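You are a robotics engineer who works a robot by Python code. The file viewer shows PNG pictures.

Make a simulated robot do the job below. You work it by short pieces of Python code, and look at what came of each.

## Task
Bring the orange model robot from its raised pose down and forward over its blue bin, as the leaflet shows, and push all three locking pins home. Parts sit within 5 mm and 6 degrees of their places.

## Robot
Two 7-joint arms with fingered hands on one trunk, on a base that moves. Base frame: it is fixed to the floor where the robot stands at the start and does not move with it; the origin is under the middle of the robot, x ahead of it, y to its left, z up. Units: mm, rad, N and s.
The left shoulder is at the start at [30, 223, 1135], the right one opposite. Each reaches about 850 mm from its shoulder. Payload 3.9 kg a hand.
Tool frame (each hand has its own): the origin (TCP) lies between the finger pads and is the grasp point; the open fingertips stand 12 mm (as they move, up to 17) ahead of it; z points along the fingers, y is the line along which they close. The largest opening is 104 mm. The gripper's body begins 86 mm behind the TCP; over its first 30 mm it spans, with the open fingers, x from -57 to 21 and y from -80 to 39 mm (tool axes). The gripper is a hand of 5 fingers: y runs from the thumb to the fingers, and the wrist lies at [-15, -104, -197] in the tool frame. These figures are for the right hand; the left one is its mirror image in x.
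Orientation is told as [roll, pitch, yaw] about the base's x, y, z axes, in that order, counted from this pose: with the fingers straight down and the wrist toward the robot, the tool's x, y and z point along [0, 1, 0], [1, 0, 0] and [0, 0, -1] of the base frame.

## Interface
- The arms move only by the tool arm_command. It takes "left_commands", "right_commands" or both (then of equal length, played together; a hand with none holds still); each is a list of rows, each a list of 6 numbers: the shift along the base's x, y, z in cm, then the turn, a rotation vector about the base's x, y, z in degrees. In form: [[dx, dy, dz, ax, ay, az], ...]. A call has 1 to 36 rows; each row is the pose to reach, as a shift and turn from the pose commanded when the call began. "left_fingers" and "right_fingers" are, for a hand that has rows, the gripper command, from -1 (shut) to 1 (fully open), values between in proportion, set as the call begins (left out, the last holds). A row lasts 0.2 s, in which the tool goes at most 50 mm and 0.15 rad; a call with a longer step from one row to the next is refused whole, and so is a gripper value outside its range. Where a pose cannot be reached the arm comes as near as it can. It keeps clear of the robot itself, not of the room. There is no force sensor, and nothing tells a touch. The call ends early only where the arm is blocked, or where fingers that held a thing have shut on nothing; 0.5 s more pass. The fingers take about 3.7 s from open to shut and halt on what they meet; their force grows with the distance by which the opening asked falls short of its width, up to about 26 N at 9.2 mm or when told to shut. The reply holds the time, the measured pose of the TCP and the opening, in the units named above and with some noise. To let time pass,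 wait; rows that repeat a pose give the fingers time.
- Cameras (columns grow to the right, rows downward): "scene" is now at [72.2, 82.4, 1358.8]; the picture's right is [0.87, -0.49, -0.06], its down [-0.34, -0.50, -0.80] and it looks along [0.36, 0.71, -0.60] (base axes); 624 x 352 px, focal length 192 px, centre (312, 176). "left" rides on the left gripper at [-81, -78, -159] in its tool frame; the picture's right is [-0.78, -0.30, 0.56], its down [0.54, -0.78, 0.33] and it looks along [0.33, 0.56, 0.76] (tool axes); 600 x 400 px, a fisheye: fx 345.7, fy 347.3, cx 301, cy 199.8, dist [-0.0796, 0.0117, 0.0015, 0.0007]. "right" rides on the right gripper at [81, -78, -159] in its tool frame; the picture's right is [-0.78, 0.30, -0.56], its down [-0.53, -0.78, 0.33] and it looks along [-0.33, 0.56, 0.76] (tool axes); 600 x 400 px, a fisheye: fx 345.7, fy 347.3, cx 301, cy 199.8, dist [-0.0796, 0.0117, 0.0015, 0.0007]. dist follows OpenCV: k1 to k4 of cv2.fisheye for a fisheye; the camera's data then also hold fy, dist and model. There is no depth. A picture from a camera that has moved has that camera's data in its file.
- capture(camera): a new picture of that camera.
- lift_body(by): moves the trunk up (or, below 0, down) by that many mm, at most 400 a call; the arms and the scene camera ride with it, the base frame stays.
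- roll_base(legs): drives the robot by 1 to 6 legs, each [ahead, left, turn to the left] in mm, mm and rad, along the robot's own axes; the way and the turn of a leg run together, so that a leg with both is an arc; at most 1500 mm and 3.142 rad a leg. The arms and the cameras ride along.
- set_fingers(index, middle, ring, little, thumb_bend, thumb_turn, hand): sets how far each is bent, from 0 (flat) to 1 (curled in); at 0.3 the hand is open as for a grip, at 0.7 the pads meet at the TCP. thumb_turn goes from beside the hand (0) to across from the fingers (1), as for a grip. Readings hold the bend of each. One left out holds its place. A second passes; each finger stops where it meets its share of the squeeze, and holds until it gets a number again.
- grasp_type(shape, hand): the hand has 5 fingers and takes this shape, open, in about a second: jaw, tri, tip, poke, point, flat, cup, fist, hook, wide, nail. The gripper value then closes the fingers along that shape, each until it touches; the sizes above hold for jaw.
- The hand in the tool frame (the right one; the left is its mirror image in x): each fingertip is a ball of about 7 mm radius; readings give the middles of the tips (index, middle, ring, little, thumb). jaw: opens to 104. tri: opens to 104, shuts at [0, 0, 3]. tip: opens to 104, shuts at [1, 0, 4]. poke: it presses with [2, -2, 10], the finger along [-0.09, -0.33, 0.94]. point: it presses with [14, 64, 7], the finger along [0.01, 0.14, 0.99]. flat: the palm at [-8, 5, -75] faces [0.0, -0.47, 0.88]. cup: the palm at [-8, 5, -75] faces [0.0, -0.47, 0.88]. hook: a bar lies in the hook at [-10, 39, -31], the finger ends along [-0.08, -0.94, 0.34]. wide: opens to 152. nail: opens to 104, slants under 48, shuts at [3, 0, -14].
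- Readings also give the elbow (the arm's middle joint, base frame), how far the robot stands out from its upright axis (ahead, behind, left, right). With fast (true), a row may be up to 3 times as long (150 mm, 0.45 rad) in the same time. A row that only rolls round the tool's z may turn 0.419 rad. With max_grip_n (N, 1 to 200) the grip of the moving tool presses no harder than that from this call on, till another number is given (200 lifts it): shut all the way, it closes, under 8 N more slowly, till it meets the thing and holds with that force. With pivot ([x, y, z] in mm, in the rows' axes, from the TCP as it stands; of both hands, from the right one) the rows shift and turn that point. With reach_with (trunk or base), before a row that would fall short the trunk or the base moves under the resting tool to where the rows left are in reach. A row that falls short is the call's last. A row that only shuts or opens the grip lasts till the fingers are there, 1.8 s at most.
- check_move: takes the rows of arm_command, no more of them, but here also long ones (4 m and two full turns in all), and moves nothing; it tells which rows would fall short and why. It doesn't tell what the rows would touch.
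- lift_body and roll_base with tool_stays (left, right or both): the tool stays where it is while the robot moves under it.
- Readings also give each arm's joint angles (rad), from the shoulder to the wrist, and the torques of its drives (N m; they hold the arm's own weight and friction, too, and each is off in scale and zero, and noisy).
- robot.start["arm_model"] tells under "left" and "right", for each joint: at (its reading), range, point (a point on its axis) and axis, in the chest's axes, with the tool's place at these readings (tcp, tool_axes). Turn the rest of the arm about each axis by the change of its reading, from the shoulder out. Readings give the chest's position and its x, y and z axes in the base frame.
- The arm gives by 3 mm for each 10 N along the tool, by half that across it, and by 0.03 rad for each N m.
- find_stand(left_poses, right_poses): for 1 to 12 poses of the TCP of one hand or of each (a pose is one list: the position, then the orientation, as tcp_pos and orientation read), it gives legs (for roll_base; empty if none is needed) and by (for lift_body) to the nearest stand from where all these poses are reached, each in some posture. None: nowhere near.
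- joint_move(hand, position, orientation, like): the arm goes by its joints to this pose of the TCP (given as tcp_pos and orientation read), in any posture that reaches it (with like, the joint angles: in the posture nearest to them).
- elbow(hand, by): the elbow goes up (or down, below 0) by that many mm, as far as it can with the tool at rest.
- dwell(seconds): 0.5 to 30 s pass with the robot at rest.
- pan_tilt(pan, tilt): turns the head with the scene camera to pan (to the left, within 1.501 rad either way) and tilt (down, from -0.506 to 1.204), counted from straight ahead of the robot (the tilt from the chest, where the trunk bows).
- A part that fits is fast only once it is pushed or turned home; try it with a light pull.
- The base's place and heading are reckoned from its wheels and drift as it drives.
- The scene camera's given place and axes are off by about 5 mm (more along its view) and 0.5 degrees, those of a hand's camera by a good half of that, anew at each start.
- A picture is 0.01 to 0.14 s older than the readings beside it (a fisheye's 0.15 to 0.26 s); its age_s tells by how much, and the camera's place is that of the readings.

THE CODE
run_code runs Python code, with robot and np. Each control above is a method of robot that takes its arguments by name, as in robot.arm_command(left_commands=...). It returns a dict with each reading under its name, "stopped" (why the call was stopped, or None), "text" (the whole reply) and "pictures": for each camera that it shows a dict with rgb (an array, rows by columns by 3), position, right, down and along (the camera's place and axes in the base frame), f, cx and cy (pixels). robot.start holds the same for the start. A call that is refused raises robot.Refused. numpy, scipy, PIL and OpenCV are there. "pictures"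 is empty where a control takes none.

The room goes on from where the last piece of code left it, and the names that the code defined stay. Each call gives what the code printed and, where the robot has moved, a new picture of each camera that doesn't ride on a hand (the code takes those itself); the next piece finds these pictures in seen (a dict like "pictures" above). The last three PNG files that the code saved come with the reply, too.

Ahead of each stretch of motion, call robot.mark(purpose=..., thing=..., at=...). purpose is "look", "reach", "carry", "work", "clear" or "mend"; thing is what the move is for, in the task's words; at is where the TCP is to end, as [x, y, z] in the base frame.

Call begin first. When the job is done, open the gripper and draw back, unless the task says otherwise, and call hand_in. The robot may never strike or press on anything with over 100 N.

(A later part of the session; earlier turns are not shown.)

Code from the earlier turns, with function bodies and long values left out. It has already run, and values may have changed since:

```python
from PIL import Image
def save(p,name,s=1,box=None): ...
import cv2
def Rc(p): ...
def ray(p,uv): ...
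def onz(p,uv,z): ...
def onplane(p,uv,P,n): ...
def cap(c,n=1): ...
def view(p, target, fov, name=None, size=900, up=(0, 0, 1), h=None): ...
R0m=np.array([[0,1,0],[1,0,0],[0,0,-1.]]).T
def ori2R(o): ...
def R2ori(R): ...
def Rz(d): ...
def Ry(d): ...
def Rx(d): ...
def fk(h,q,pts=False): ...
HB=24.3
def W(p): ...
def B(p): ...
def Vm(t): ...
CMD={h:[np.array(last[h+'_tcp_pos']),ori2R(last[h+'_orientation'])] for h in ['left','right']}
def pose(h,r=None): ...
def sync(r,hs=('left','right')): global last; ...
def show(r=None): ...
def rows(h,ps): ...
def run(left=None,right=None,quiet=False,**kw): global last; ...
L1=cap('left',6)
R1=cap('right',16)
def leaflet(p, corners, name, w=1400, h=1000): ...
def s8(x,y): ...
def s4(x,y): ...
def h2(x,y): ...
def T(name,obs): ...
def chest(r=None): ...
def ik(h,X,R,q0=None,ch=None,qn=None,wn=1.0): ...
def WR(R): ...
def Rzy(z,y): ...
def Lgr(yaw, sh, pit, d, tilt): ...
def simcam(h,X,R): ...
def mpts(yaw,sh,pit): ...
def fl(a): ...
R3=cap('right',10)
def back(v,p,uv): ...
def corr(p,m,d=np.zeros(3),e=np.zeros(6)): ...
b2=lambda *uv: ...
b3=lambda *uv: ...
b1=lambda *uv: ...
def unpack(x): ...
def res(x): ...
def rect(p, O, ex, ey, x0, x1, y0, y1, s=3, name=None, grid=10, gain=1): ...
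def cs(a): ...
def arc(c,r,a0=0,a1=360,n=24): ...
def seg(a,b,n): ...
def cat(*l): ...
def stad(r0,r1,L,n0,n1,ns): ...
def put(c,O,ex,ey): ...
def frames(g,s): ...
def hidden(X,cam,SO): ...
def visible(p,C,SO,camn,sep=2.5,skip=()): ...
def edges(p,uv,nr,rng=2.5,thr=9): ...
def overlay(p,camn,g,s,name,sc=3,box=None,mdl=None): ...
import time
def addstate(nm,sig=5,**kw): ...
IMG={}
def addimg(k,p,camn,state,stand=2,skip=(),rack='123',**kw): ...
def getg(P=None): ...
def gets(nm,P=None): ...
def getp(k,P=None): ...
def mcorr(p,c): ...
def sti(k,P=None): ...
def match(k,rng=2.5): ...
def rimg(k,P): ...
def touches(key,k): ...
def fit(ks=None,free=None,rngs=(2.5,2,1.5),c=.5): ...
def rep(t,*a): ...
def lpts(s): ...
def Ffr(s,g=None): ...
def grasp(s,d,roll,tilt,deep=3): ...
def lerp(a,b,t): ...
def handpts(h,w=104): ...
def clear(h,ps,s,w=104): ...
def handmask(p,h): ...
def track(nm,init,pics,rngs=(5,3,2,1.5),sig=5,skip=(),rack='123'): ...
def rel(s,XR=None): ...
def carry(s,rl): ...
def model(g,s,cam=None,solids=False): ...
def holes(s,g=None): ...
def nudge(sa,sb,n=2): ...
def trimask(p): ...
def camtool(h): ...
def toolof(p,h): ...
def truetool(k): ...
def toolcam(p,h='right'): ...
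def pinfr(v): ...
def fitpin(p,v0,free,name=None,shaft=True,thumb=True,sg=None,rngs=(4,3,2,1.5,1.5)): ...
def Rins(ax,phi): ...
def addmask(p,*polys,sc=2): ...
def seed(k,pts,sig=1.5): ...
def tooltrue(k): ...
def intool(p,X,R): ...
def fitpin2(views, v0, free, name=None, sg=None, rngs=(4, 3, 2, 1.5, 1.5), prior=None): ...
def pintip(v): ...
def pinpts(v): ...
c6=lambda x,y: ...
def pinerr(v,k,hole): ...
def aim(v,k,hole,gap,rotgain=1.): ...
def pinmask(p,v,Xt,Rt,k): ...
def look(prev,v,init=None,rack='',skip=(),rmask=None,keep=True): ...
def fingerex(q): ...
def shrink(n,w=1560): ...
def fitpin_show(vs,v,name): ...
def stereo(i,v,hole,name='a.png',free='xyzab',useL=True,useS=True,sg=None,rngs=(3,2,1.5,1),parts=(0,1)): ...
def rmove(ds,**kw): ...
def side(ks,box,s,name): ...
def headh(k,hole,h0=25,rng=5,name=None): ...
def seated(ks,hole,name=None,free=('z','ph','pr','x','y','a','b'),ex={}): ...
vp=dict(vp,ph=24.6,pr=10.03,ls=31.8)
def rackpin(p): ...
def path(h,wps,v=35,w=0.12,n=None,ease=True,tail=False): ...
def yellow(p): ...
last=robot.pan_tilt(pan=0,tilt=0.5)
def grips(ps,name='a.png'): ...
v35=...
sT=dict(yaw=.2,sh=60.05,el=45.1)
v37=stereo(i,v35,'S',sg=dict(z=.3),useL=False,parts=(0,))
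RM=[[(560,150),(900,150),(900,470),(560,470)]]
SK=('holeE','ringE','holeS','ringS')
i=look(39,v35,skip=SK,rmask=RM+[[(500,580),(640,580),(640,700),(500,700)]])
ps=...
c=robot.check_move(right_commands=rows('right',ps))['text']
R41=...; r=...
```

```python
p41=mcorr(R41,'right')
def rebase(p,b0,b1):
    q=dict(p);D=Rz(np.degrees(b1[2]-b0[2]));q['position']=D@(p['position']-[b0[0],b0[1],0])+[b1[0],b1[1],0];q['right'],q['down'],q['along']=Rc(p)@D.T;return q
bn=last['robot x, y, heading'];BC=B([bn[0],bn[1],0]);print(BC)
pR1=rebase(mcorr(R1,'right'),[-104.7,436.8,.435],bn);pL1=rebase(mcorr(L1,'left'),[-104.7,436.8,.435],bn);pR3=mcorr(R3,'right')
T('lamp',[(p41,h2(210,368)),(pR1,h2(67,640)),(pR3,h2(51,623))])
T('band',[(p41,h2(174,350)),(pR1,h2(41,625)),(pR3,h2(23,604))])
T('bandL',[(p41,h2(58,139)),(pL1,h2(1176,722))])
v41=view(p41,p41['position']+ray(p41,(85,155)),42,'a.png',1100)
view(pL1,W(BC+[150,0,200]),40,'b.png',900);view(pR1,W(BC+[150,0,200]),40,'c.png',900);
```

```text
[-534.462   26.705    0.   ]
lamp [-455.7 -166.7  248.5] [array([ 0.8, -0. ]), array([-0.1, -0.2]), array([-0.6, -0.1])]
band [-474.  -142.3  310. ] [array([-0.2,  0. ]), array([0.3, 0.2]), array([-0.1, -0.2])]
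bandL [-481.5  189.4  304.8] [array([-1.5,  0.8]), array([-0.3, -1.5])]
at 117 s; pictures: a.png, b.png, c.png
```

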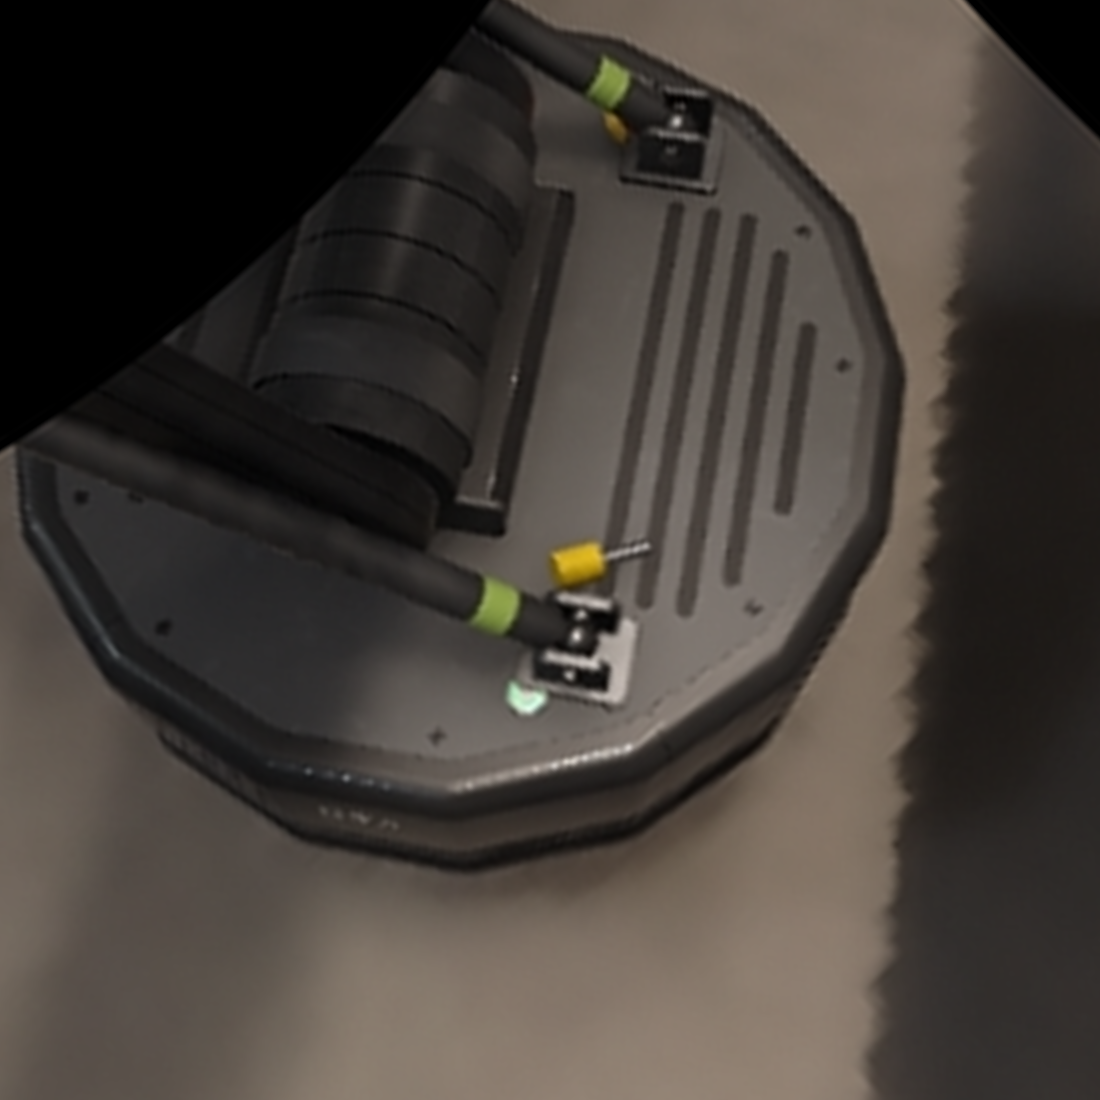

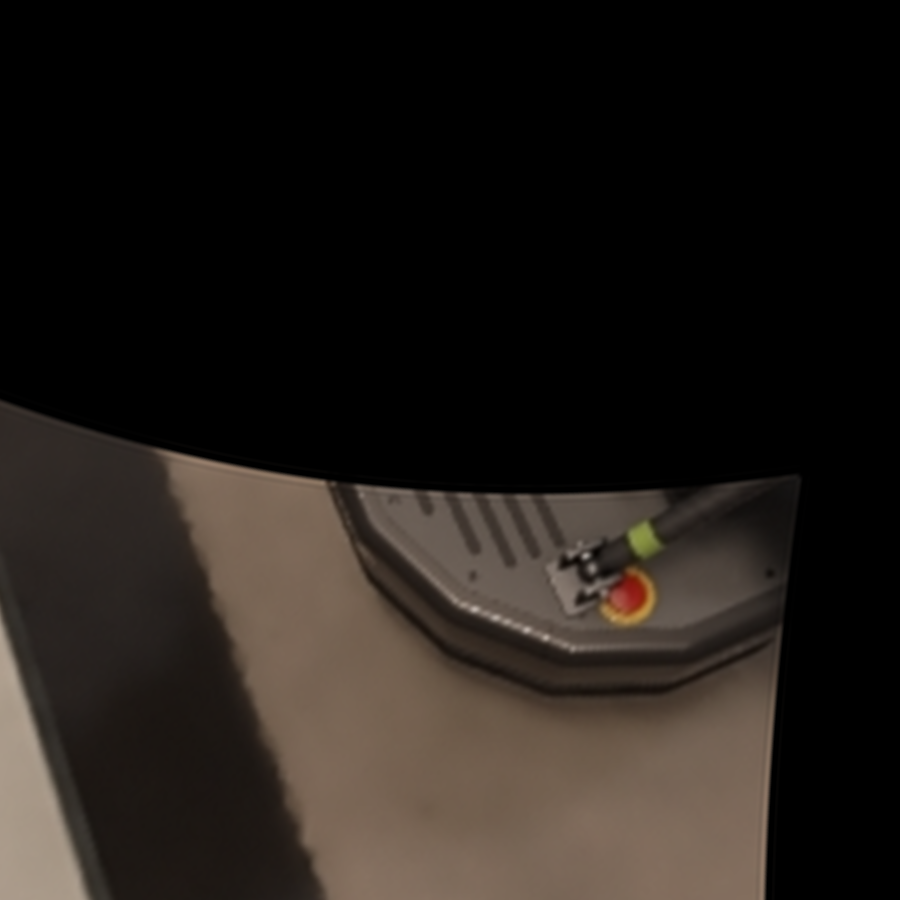

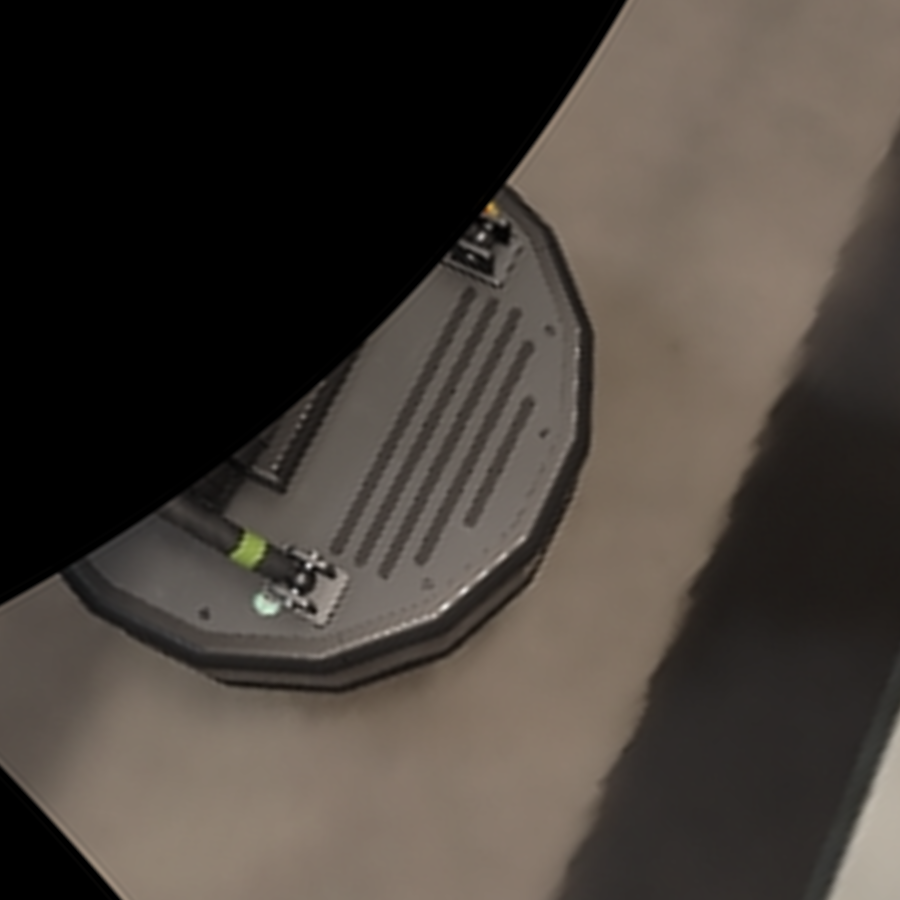

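```python
for z in (255,280,310):
    a,b=B(onz(v41,(553,568),z)),B(onz(v41,(651,546),z-4));print(z,a,b,np.linalg.norm(a-b),B(onz(v41,(578,563),z)))
print(B(p41['position']))
Pp_=B(onz(v41,(578,563),260))
for z in (258,275,300,330):
  for nm,R in (('y0',R0m),('y90',Rz(90)@R0m),('y90b',Ry(20)@Rz(90)@R0m),('y0b',Ry(20)@R0m),('y180',Rz(170)@R0m)):
    print(z,nm,robot.find_stand(right_poses=[fl([*W([Pp_[0],Pp_[1],z]),*R2ori(WR(R))])])['text'].replace('\n',' '))
```

```text
255 [-455.337  -94.53   255.   ] [-406.009  -69.89   251.   ] 55.284899932592594 [-442.738  -89.046  255.   ]
280 [-453.448 -104.192  280.   ] [-405.844  -80.354  276.   ] 53.38828197539751 [-441.289  -98.9    280.   ]
310 [-451.18  -115.787  310.   ] [-405.647  -92.912  306.   ] 51.11292122083366 [-439.549 -110.725  310.   ]
[-401.269 -370.989  970.312]
258 y0 legs: [[-75.0, 150.0, 0.0]] by: -200.0
258 y90 legs: [[-150.0, 75.0, 0.0]] by: -200.0
258 y90b legs: [[-75.0, 150.0, 0.0]] by: -200.0
258 y0b legs: [[-150.0, 0.0, 0.0]] by: -200.0
258 y180 legs: [[-150.0, 75.0, 0.0]] by: -200.0
275 y0 legs: [[0.0, 75.0, 0.0]] by: -200.0
275 y90 legs: [] by: -200.0
275 y90b legs: [] by: -200.0
275 y0b legs: [] by: -200.0
275 y180 legs: [[0.0, 75.0, 0.0]] by: -200.0
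300 y0 legs: [] by: -200.0
300 y90 legs: [] by: -200.0
300 y90b legs: [] by: -200.0
300 y0b legs: [] by: -200.0
300 y180 legs: [] by: -200.0
330 y0 legs: [] by: -200.0
330 y90 legs: [] by: -100.0
330 y90b legs: [] by: -200.0
330 y0b legs: [] by: -100.0
330 y180 legs: [] by: -200.0
at 117 s; pictures: scene
```

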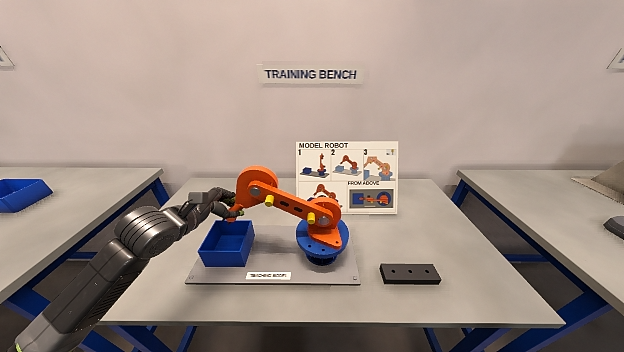

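```python
def okpose(X,R,h='right'):
    r=robot.find_stand(**{h+'_poses':[fl([*W(X),*R2ori(WR(R))])]});return r['legs']==[],r['by']
def minz(xy,R,lo=245,hi=309,h='right'):
    o,by=okpose([*xy,hi],R,h)
    if not o: return None
    while hi-lo>2:
        m=(lo+hi)/2;o,b=okpose([*xy,m],R,h)
        if o: hi,by=m,b
        else: lo=m
    return hi,by
t0=time.time()
for yaw in (116,26,-64,180):
    for nm,Tl in (('0',np.eye(3)),('back20',Ry(20)),('back40',Ry(40))):
        print(yaw,nm,minz((-443,-89),Tl@Rz(yaw)@R0m),round(time.time()-t0))
print('front',minz((-360,-30),Rz(90)@R0m))
```

```text
116 0 (265.0, -200.0) 3
116 back20 (269.0, -200.0) 4
116 back40 (291.0, -200.0) 6
26 0 (265.0, -200.0) 7
26 back20 (273.0, -200.0) 9
26 back40 (281.0, -200.0) 10
-64 0 (265.0, -200.0) 11
-64 back20 None 12
-64 back40 (277.0, -200.0) 13
180 0 (295.0, -200.0) 15
180 back20 (279.0, -200.0) 17
180 back40 None 17
front (265.0, -200.0)
at 117 s; pictures: scene
```

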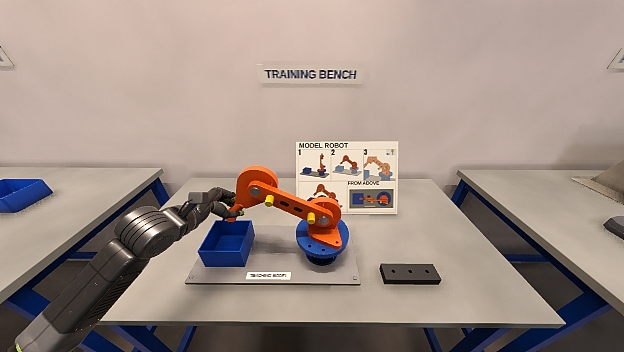

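```python
X,R=CMD['left'];Lpark=(W([-150,330,1085]),WR(Rz(-25)@Ry(-25)@R0m))
ps=path('left',[(X-55*R[:,2],None),Lpark],v=22,w=.11,tail=True)
c=robot.check_move(left_commands=rows('left',ps))['text'];print(c[:200],clear('left',ps,sT,60))
if c.startswith('every'):
    robot.mark(purpose='clear',thing='orange model robot',at=fl(Lpark[0]))
    r=run(left=[(X,R)],left_fingers=0.15,quiet=True);print(r['left_width'])
    r=run(left=ps)
    L42=cap('left',8);S42=cap('scene',6)
    s42=track('f',sT,{'L42':(handmask(L42,'left'),'left'),'S42':(S42,'scene')},skip=SK,rack='')
    overlay(getp('L42'),'left',getg(),sti('L42'),'a.png',2,(0,0,600,400))
```

```text
every row is in reach
left fingertips at the last pose, as now bent (base frame): [[211.0, 902.0, 1087.0], [214.0, 917.0, 1089.0], [220.0, 934.0, 1095.0], [211.0, 952.0, 1103.0], [189.0, 908.0, 1077.0 [ 6. 15. 29. 37. 45. 53. 61. 68. 75. 81. 91. 92.]
58.8
t 123.0 stopped None base [-30.1, 472.4, 0.429] chest [-39.3, 463.3, 1138.7]
left B [-148.4  330.1 1083.4] rpyB [  0.5 -25.3 -25.2] w 58.8 q [ 0.06  1.21  0.6   2.36  1.45 -1.18  0.23] elbB [-497.  556. 1027.]
right B [-362.1 -420.   780.5] rpyB [ 6.9 18.6 21.4] w 39.5 q [ 0.37  2.02 -1.3   2.18  1.85 -0.25 -0.39] elbB [-531. -502. 1261.]
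{'L42': (463, 0.2), 'S42': (367, 0.19)}
f.yaw=0.23(0.11), f.sh=60.07(0.07), f.el=45.79(0.15)
at 123 s; pictures: scene, a.png
```

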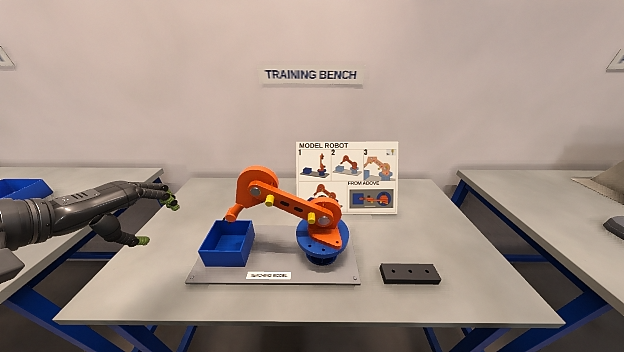

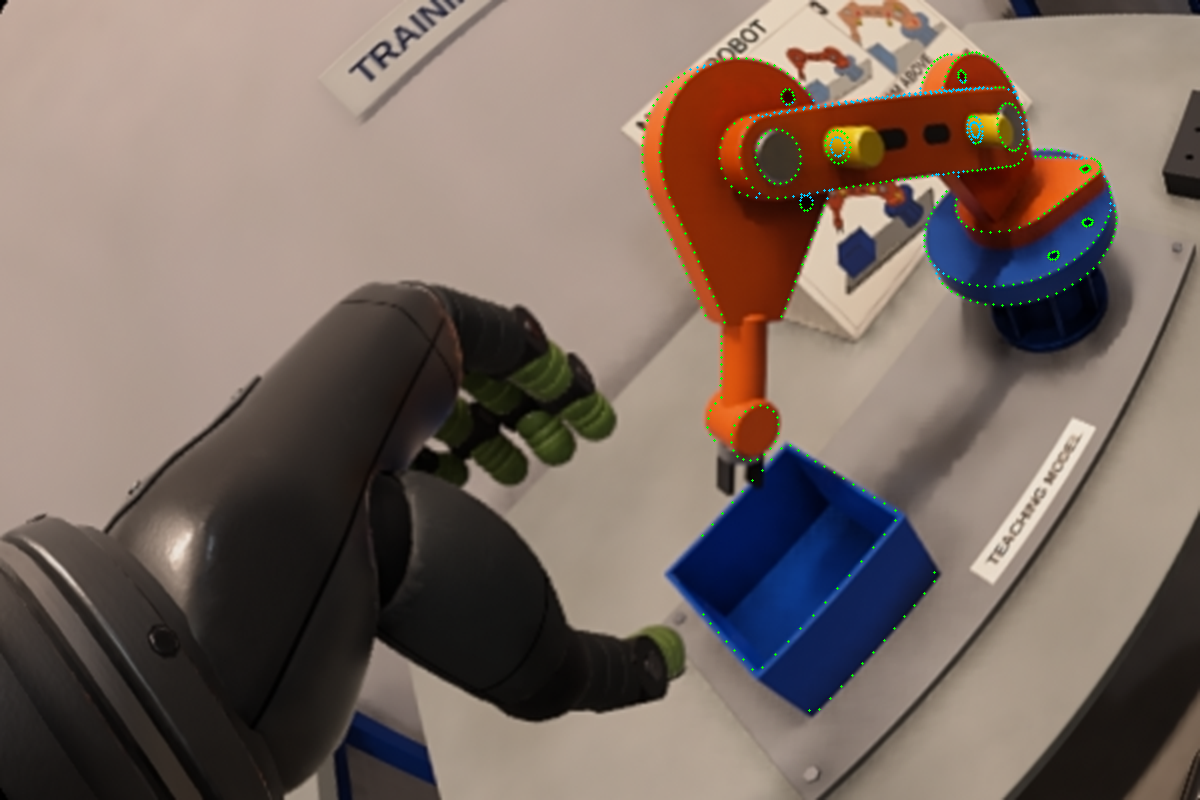

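```python
robot.mark(purpose='mend',thing='fallen locking pin',at=fl(W([-443,-89,262])))
r=robot.lift_body(by=-110,tool_stays='left');sync(r);show();print(B(r['chest position']),r['chest axes'],r['stands out'],r['trunk travel left (down, up)'])
R43=cap('right',6);save(R43,'b.png',2);print(yellow(R43))
```

```text
t 125.7 stopped None base [-30.1, 472.5, 0.429] chest [-0.8, 482.7, 1021.2]
left B [-147.6  330.6 1085. ] rpyB [  0.5 -25.3 -25.2] w 58.8 q [ 0.32  1.51  0.83  2.24  1.79 -1.28  0.34] elbB [-456.  574. 1009.]
right B [-360.4 -419.2  671. ] rpyB [ 6.9 18.4 20.8] w 39.5 q [ 0.75  2.13 -1.56  2.26  1.88 -0.28 -0.52] elbB [-539. -486. 1148.]
[-503.519   24.035 1021.2  ] [[0.8867, 0.408, -0.2174], [-0.418, 0.9085, 0.0001], [0.1976, 0.0908, 0.9761]] [448.0, 435.0, 619.0, 572.0] [-143.0, 249.0]
[([19.1, 56.6], 13), ([77.9, 139.3], 150)]
at 126 s; pictures: scene, b.png
```

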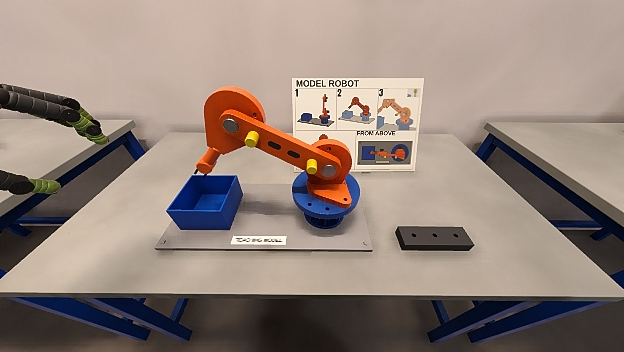

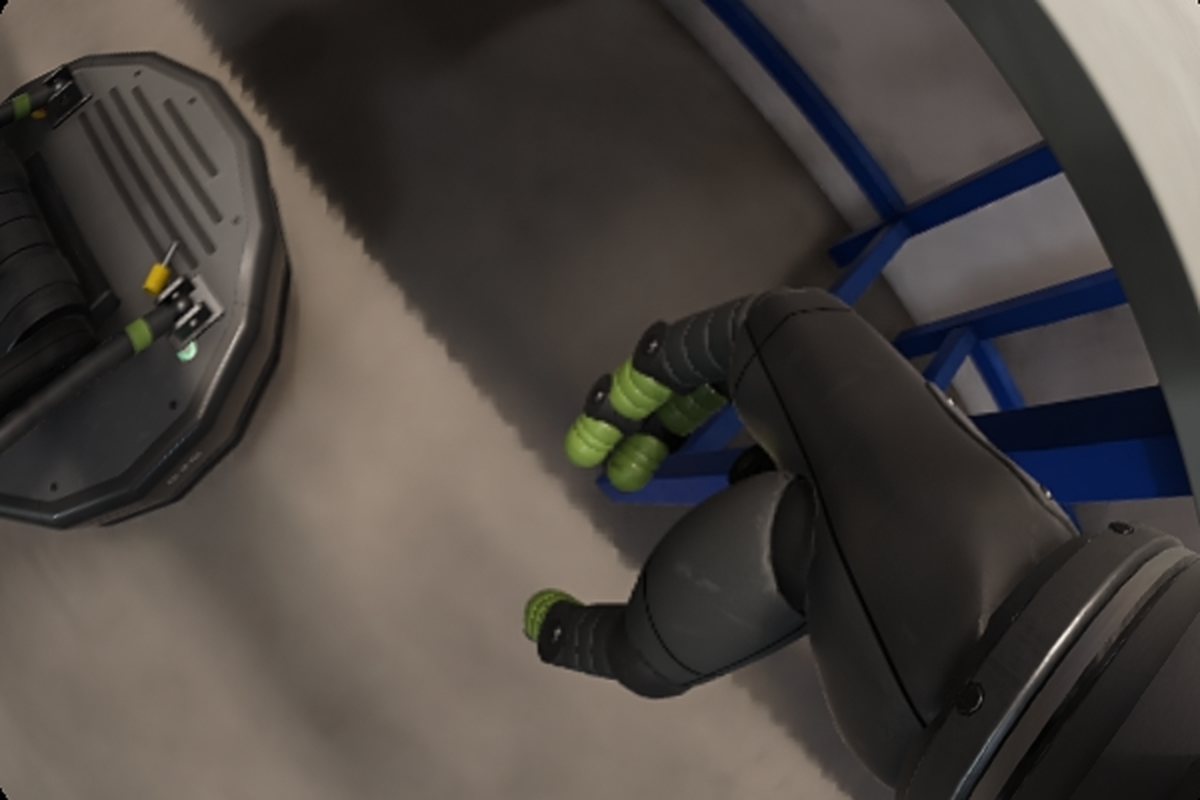

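```python
p43=mcorr(R43,'right');T('pin',[(p41,(91.5,152.2)),(p43,(77.9,139.3))])
def chk(wps,h='right',**kw):
    ps=path(h,wps,**kw)
    if len(ps)>36: ps=path(h,wps,n=36)
    return robot.check_move(**{h+'_commands':rows(h,ps)})['text'].split('\n')[0],ps
for yaw in (-64,116,26):
    R=Rz(yaw)@R0m
    q,e,P=ik('right',W([-443,-89,262]),WR(R),q0=last['right_joint angles'],qn=np.array([0,.3,-.5,.8,1,-.4,0]));print(yaw,q.round(2),round(e,1),P[3].round(),P[5].round())
    ps=path('right',[(W([-410,-100,380]),WR(R))],n=16)+[(W([-443,-89,z]),WR(R)) for z in (340,310,290,280,275,270,267,264,261,258,255,252)]
    print(robot.check_move(right_commands=rows('right',ps))['text'])
```

```text
pin [-442.7  -86.5  246.3] [array([ 0.2, -0.3]), array([-0.3,  0.3])]
-64 [-0.29 -0.35 -0.06  0.86  1.42  0.85 -0.64] 0.0 [-596.  -88.  734.] [-502.   -2.  459.]
right hand would fall short: row 26, 27, 28 (row 26: the arm would meet the robot's body; short by 6.0 mm and 0.0 rad; no clear posture reaches the last pose from here; it does with the base 0.0 mm ahead and 200.0 to the left; with reach_with the robot looks for a place from which the rows are in reach)
right fingertips at the last pose, as now bent (base frame): [[127.0, 394.0, 247.0], [117.0, 380.0, 247.0], [80.0, 389.0, 307.0], [72.0, 381.0, 314.0], [81.0, 422.0, 249.0]]
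116 [ 0.08  0.4  -0.99  1.09  1.23 -0.66 -1.97] 0.0 [-493. -314.  706.] [-384. -176.  459.]
right hand would fall short: row 26, 27, 28 (row 26: the arm would meet the robot's body; short by 6.0 mm and 0.0 rad; no clear posture reaches the last pose from here; with reach_with the robot looks for a place from which the rows are in reach)
right fingertips at the last pose, as now bent (base frame): [[74.0, 414.0, 247.0], [85.0, 427.0, 247.0], [122.0, 419.0, 307.0], [130.0, 427.0, 314.0], [121.0, 386.0, 249.0]]
26 [-0.37  0.12 -0.42  1.09  0.53  0.18 -0.63] 0.0 [-631. -234.  732.] [-530. -148.  459.]
right hand would fall short: row 26, 27, 28 (row 26: the arm would meet the robot's body; short by 6.0 mm and 0.0 rad; no clear posture reaches the last pose from here; it does with the base 0.0 mm ahead and 200.0 to the left; with reach_with the robot looks for a place from which the rows are in reach)
right fingertips at the last pose, as now bent (base frame): [[111.0, 430.0, 247.0], [124.0, 420.0, 247.0], [116.0, 383.0, 307.0], [124.0, 375.0, 314.0], [83.0, 384.0, 249.0]]
at 126 s; pictures: scene
```

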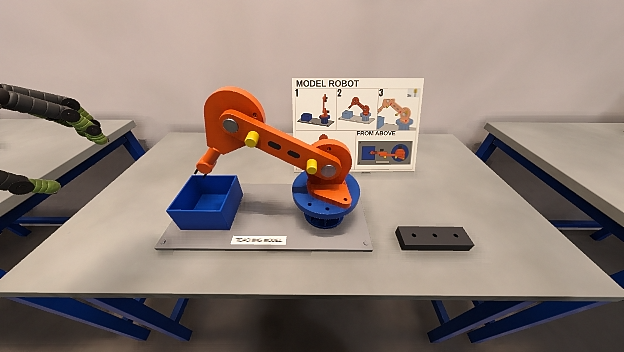

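```python
Rd_=Rz(-64)@R0m
ps=path('right',[(W([-420,-95,370]),WR(Rd_))],n=16,tail=True)
q=np.array(last['right_joint angles']);eu=[]
for X,R in ps:
    q,e,P=ik('right',X,R,q);eu.append(P[3][0]);print(P[3].round(),P[5].round(),end=' | ')
if max(eu)<-340:
    r=run(right=ps)
    R44=cap('right',8);save(R44,'b.png',2);print(yellow(R44))
```

```text
[-456. -491. 1166.] [-391. -448.  873.] | [-423. -496. 1152.] [-401. -426.  858.] | [-412. -505. 1126.] [-411. -402.  841.] | [-417. -517. 1090.] [-420. -375.  822.] | [-435. -527. 1045.] [-430. -346.  802.] | [-459. -529.  993.] [-440. -314.  781.] | [-484. -520.  939.] [-449. -280.  758.] | [-508. -501.  887.] [-457. -245.  734.] | [-529. -474.  842.] [-464. -209.  709.] | [-547. -442.  805.] [-470. -174.  685.] | [-559. -408.  777.] [-474. -141.  662.] | [-569. -375.  755.] [-477. -110.  641.] | [-574. -344.  738.] [-478.  -82.  621.] | [-577. -314.  726.] [-479.  -55.  602.] | [-578. -285.  717.] [-480.  -31.  584.] | [-577. -260.  710.] [-479.  -10.  569.] | [-577. -257.  710.] [-479.   -8.  567.] | t 130.7 stopped None base [-30.1, 472.4, 0.429] chest [0.2, 484.1, 1021.3]
left B [-145.9  331.6 1083.5] rpyB [  0.4 -25.3 -25.1] w 58.8 q [ 0.32  1.51  0.83  2.24  1.79 -1.28  0.34] elbB [-451.  573. 1008.]
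right B [-421.6  -97.2  367.7] rpyB [ -0.3   0.2 -63.6] w 39.5 q [ 0.08  0.32 -1.43  1.52 -0.42 -1.74  2.62] elbB [-503. -284.  700.]
[([236.9, 308.1], 713)]
at 131 s; pictures: scene, b.png
```

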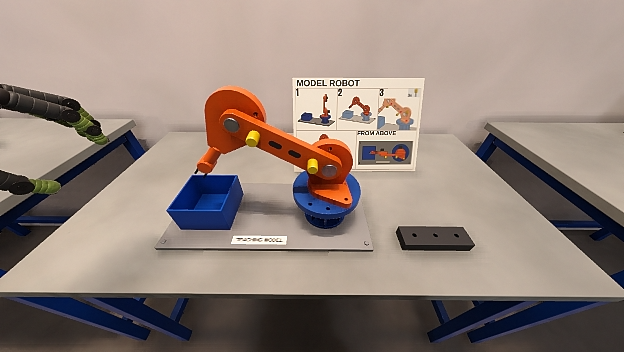

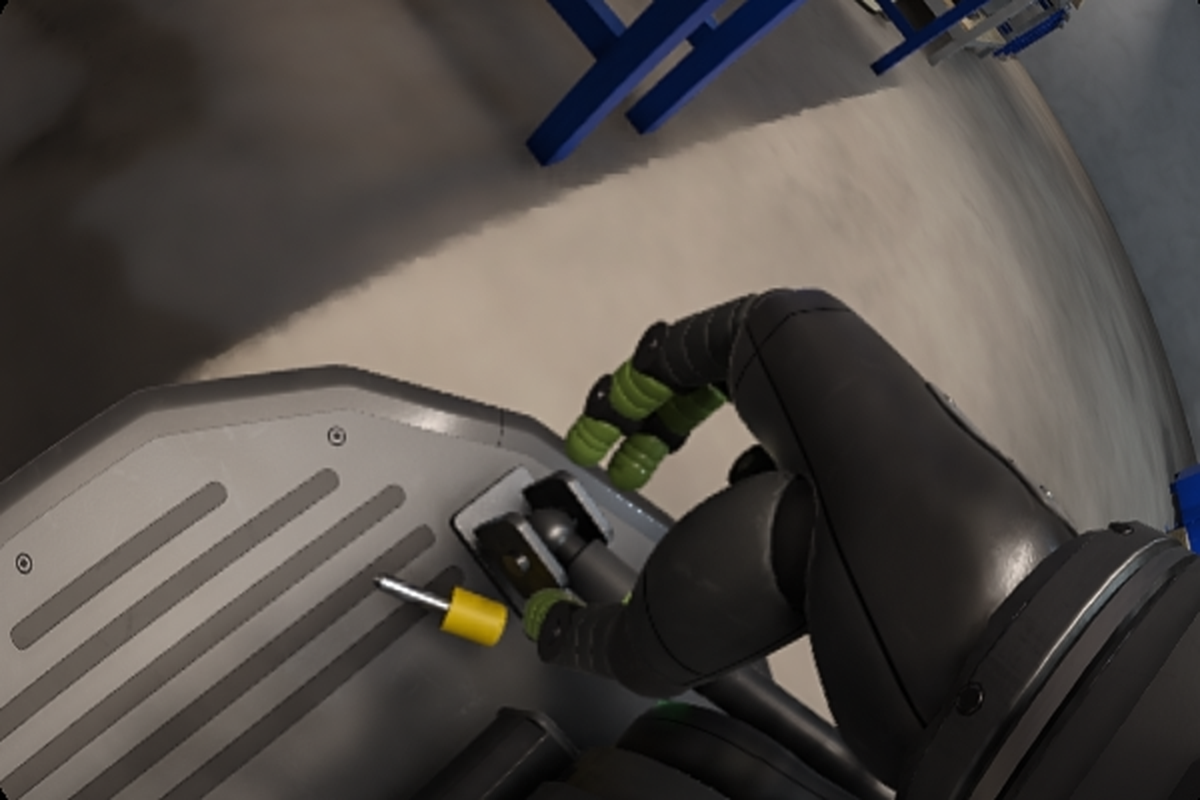

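```python
p44=mcorr(R44,'right')
hc=T('pin',[(p41,(91.5,152.2)),(p43,(77.9,139.3)),(p44,(236.9,308.1))])
tp=T('tip',[(v41,(651,546)),(p44,h2(375,581))])
T('screw',[(v41,(753,607)),(p44,h2(337,436))]);T('screw2',[(v41,(843,365)),(p44,h2(24,563))])
T('bracket corner',[(v41,(637,620)),(p44,h2(452,520))])
def lying(ps_,hc,head,name='a.png',free='xyzab',ex=[]):
    R=WR(Rzy([*cs(head),0],[0,0,1]));X=W(hc)
    v=fitpin2([(intool(p,X,R),(0,1),ex) for p in ps_],dict(vp,x=0,y=0,z=-12.3,a=0,b=0),list(free),name,sg=dict(x=5,y=5,z=5,a=8,b=10),rngs=(4,3,2,1.5,1.5))
    T_,a,_,_=pinfr(v);c=B(X+R@(T_+12.3*a));a=Rz(-HB)@R@a;print('head centre',c.round(1),'heading',np.degrees(np.arctan2(a[1],a[0])).round(1),'slope',np.degrees(np.arcsin(a[2])).round(1));return c,a
lying([p44],hc,26,None);c44,a44=lying([p44,p43],hc,26)
rect(p44,[hc[0],hc[1],245],[0,-1,0],[1,0,0],-80,100,-80,90,5,'b.png',gain=1.6);
```

```text
pin [-441.7  -93.3  262.1] [array([ 0.4, -0.1]), array([-0.4,  0.1]), array([0. , 0.1])]
tip [-405.4  -69.9  250.9] [array([1.1, 0.3]), array([0.4, 0.6])]
screw [-345.7  -93.6  250.5] [array([1.6, 0.1]), array([0.5, 0.8])]
screw2 [-316.7   62.4  251.4] [array([ 1.6, -0.3]), array([0.7, 0.8])]
bracket corner [-404.9 -115.   255.3] [array([2.1, 0.6]), array([0.7, 1.1])]
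x=-3.55(0.77) y=-10.70(2.95) z=-17.19(1.06) a=-0.26(0.62) b=-15.19(1.76) tip [ -3.8  -25.48  37.24] res 0.43
head centre [-444.9  -98.8  248.2] heading 25.7 slope -15.2
x=-0.95(0.24) y=-0.59(0.79) z=-12.97(0.23) a=-0.27(0.47) b=-14.72(1.48) tip [ -1.2  -14.92  41.58] res 0.27
head centre [-442.2  -94.6  258.4] heading 25.7 slope -14.7
at 131 s; pictures: a.png, b.png
```

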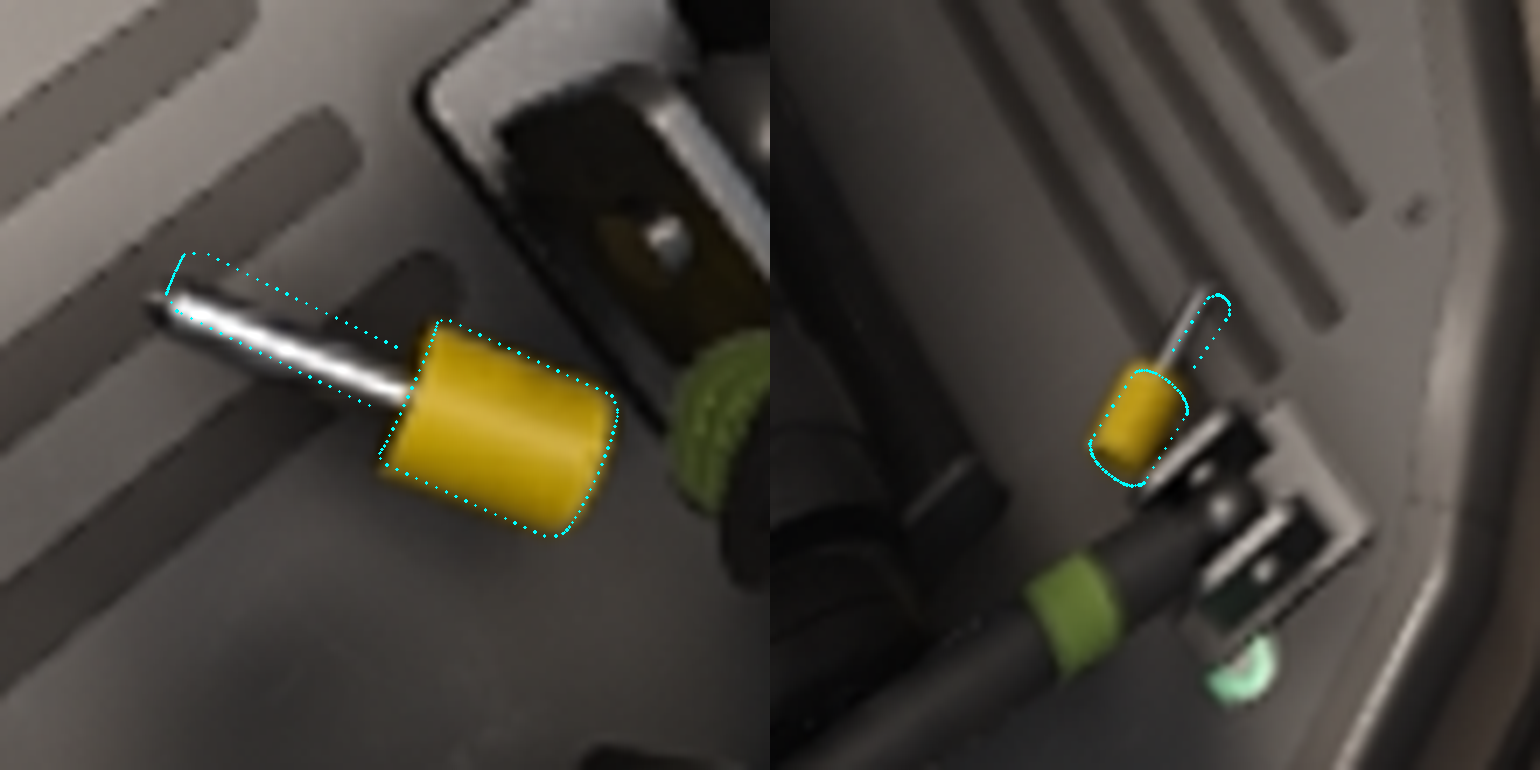

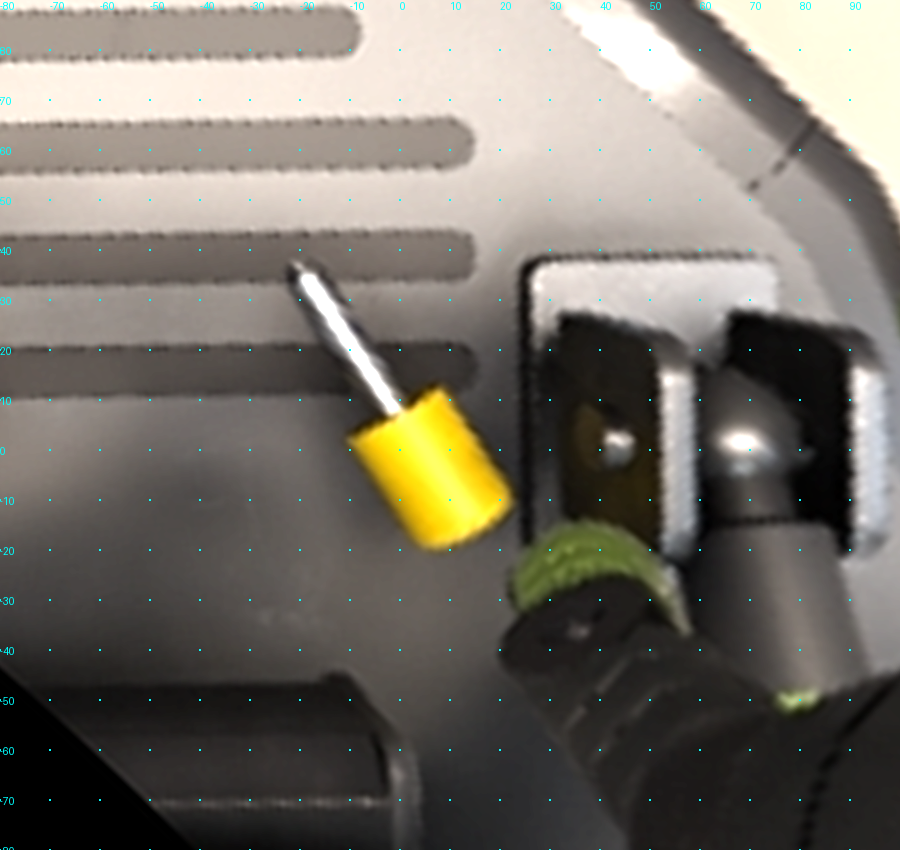

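```python
hc=np.array([-441.7,-93.2,262.4]);tp=B(onz(p44,h2(375,581),253));print(tp,np.degrees(np.arctan2(*(tp-hc)[1::-1])),np.linalg.norm(tp-hc))
def Rlie(head,slope):
    x=np.array([*(cs(head)*np.cos(np.radians(slope))),-np.sin(np.radians(slope))]);y=np.array([*cs(head-90),0]);return np.array([x,y,np.cross(x,y)]).T
Rd_=Rlie(33,9);Xd=hc-Rd_@[0,0,3.5]
ps=path('right',[(W(Xd+[0,0,40]),WR(Rd_))],v=15,tail=True)
print(robot.check_move(right_commands=rows('right',ps+[(W(Xd+[0,0,dz]),WR(Rd_)) for dz in (20,5,0,-2,-4,-6,-8)]))['text'],len(ps))
r=run(right=ps,right_fingers=-0.42);last=robot.dwell(seconds=.5)
R45=cap('right',8);save(R45,'b.png',2);print(yellow(R45),last['right_fingertips'])
```

```text
[-404.613  -69.434  253.   ] 32.6525996686734 45.03996981319757
right hand would fall short: row 10, 11, 12, 13 (row 10: the arm would meet the robot's body; short by 3.0 mm and 0.0 rad; no clear posture reaches the last pose from here; it does with the base 0.0 mm ahead and 200.0 to the left; with reach_with the robot looks for a place from which the rows are in reach)
right fingertips at the last pose, as now bent (base frame): [[131.0, 393.0, 252.0], [122.0, 379.0, 255.0], [90.0, 391.0, 316.0], [84.0, 383.0, 324.0], [82.0, 416.0, 254.0]] 6
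t 132.2 stopped None base [-30.1, 472.4, 0.429] chest [0.1, 484.2, 1021.3]
left B [-145.8  331.7 1083.5] rpyB [  0.4 -25.3 -25.1] w 58.8 q [ 0.32  1.51  0.83  2.24  1.79 -1.28  0.34] elbB [-450.  575. 1013.]
right B [-441.7  -94.4  307.1] rpyB [ -9.1   0.1 -57.1] w 30.5 q [ 0.1   0.18 -1.44  1.18 -0.37 -1.59  2.53] elbB [-498. -240.  688.]
[([280.2, 247.0], 134), ([251.0, 275.6], 1073)] [[9.1, 21.8, 3.8], [-7.6, 22.9, 4.2], [-25.2, -7.6, -55.0], [-35.9, -8.3, -62.3], [0.0, -23.4, 2.9]]
at 133 s; pictures: scene, b.png
```

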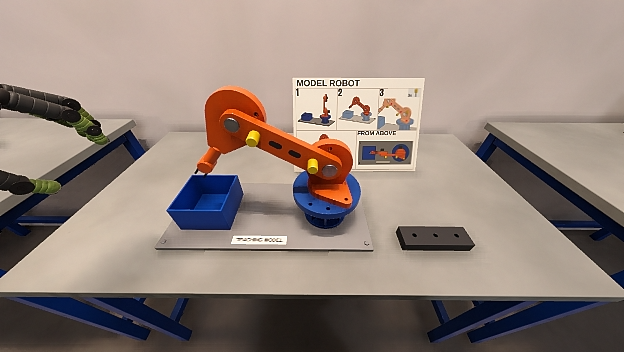

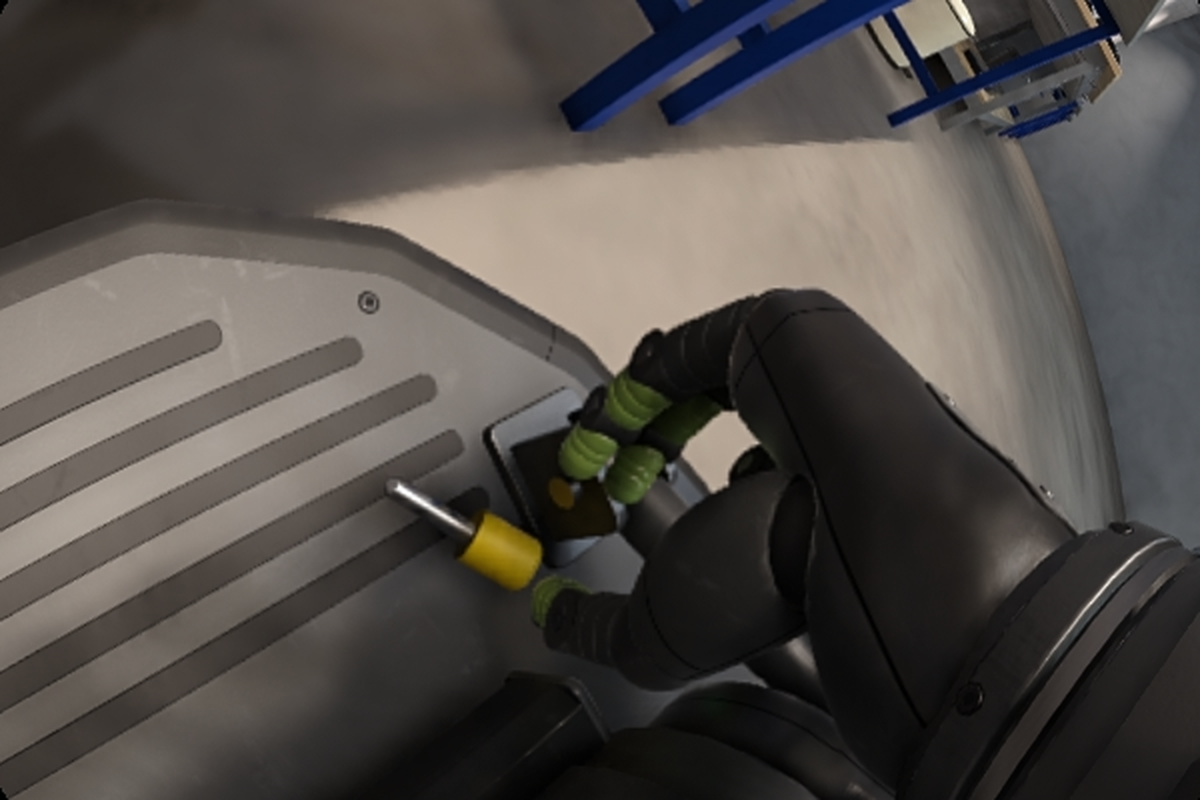

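```python
p45=mcorr(R45,'right')
T('screw',[(p44,h2(337,436)),(p45,h2(369,302))]);T('tip',[(p44,h2(375,581)),(p45,h2(391,484))]);T('hc',[(p44,(236.9,308.1)),(p45,(251,275.6))])
for z in (245,250,255):
    A,Bm=[cv2.cvtColor(np.array(rect(p,[hc[0],hc[1],z],[0,-1,0],[1,0,0],-110,15,5,110,3,grid=0)),cv2.COLOR_RGB2GRAY).astype(np.float32) for p in (p44,p45)]
    A,Bm=[np.clip(np.log(x+10)-cv2.GaussianBlur(np.log(x+10),(0,0),8),-.3,.3) for x in (A,Bm)]
    Mw=cv2.findTransformECC(A,Bm,np.eye(2,3,dtype=np.float32),cv2.MOTION_AFFINE,(3,200,1e-6))[1];print(z,Mw.ravel(),(Mw@[330,300,1]-[330,300])/3)
def gam(p): q=dict(p);q['rgb']=(255*(p['rgb']/255.)**.55).astype(np.uint8);return q
Xt,Rt=toolof(R45,'right');print('tcp',B(Xt),B(CMD['right'][0]))
out=Image.new('RGB',(1440,720))
for j,p in enumerate((p44,p45)):
    im=rect(gam(p),hc,Rd_[:,0],-Rd_[:,1],-25,55,-40,40,9,grid=5);out.paste(im,(720*j,0))
out.save('a.png')
```

```text
screw [-345.   -95.9  245.1] [array([0.8, 0.6]), array([-0.8, -0.9])]
tip [-405.1  -67.9  259.1] [array([0.9, 0.9]), array([-0.9, -1.4])]
hc [-442.7  -93.5  261.6] [array([0.6, 0.9]), array([-0.6, -1.2])]
245 [ 1.009  0.027 -1.196  0.001  0.996  5.645] [3.266 1.567]
250 [ 0.993  0.027 -0.078  0.001  0.99   7.147] [1.933 1.522]
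255 [ 0.99   0.028 -2.574  0.001  0.984  8.965] [0.854 1.46 ]
tcp [-441.047  -94.139  306.822] [-441.241  -92.902  305.857]
at 133 s; pictures: a.png
```

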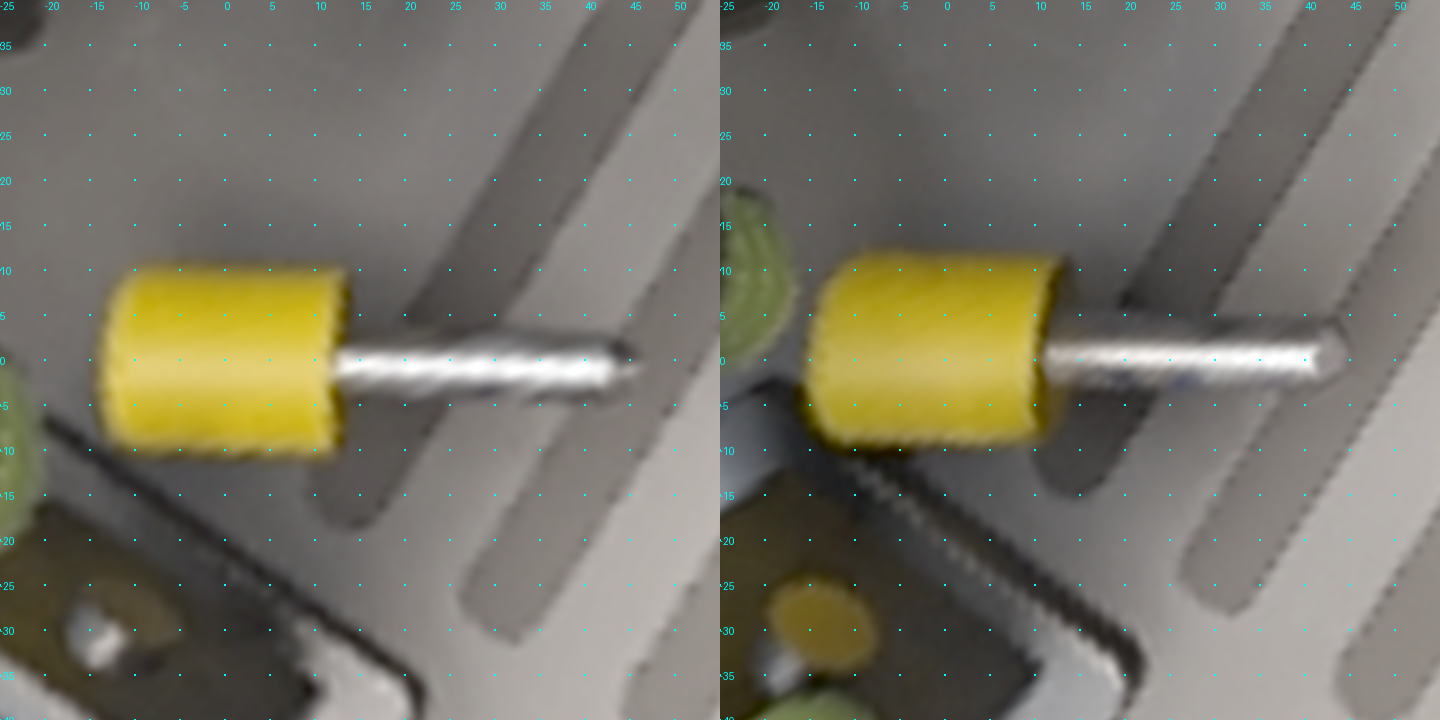

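```python
hc2=hc+Rd_@[-.4,-1.3,0];Xd=hc2-Rd_@[0,0,3.5]+[-.1,.7,0]
ps=[(W(Xd+[0,0,dz]),WR(Rd_)) for dz in (34,28,22,17,12,8,5,2.5,1.2,.8)]
c=robot.check_move(right_commands=rows('right',ps))['text'];print(c,last['right_joint torques'])
if c.startswith('every'):
    r=run(right=ps);last=robot.dwell(seconds=.5);print(last['right_joint torques'],last['right_fingertips'])
    R46=cap('right',8);save(R46,'b.png',4,(150,140,400,340));p46=mcorr(R46,'right');Xt,Rt=toolof(R46,'right');print(B(Xt),B(CMD['right'][0]))
    Rb=Rz(-HB)@Rt;zz=(B(Xt)[2]-hc2[2])/abs(Rb[2,2]);print(zz)
    rect(gam(p46),B(Xt)+Rb[:,2]*zz,Rb[:,0],-Rb[:,1],-30,55,-40,40,10,'a.png',grid=5)
```

```text
every row is in reach
right fingertips at the last pose, as now bent (base frame): [[125.0, 397.0, 261.0], [117.0, 382.0, 264.0], [88.0, 392.0, 325.0], [82.0, 384.0, 333.0], [83.0, 414.0, 264.0]] [-1.9, -1.55, 0.12, 5.72, -0.34, -0.57, 0.04]
t 134.8 stopped None base [-30.1, 472.4, 0.429] chest [0.1, 484.3, 1021.3]
left B [-145.8  331.7 1083.5] rpyB [  0.4 -25.3 -25.1] w 58.8 q [ 0.32  1.51  0.83  2.24  1.79 -1.28  0.34] elbB [-450.  575. 1013.]
right B [-442.2  -91.4  265.7] rpyB [ -9.1   0.2 -57.1] w 30.5 q [ 0.11  0.07 -1.42  0.9  -0.39 -1.43  2.58] elbB [-494. -201.  685.]
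[-1.59, -3.14, 0.07, 4.61, -0.29, -0.62, 0.02] [[9.1, 21.8, 3.8], [-7.6, 22.9, 4.2], [-25.2, -7.6, -55.0], [-35.9, -8.3, -62.3], [0.0, -23.4, 2.9]]
[-442.993  -92.107  267.041] [-442.38   -91.327  266.719]
4.633943557683438
at 135 s; pictures: scene, b.png, a.png
```

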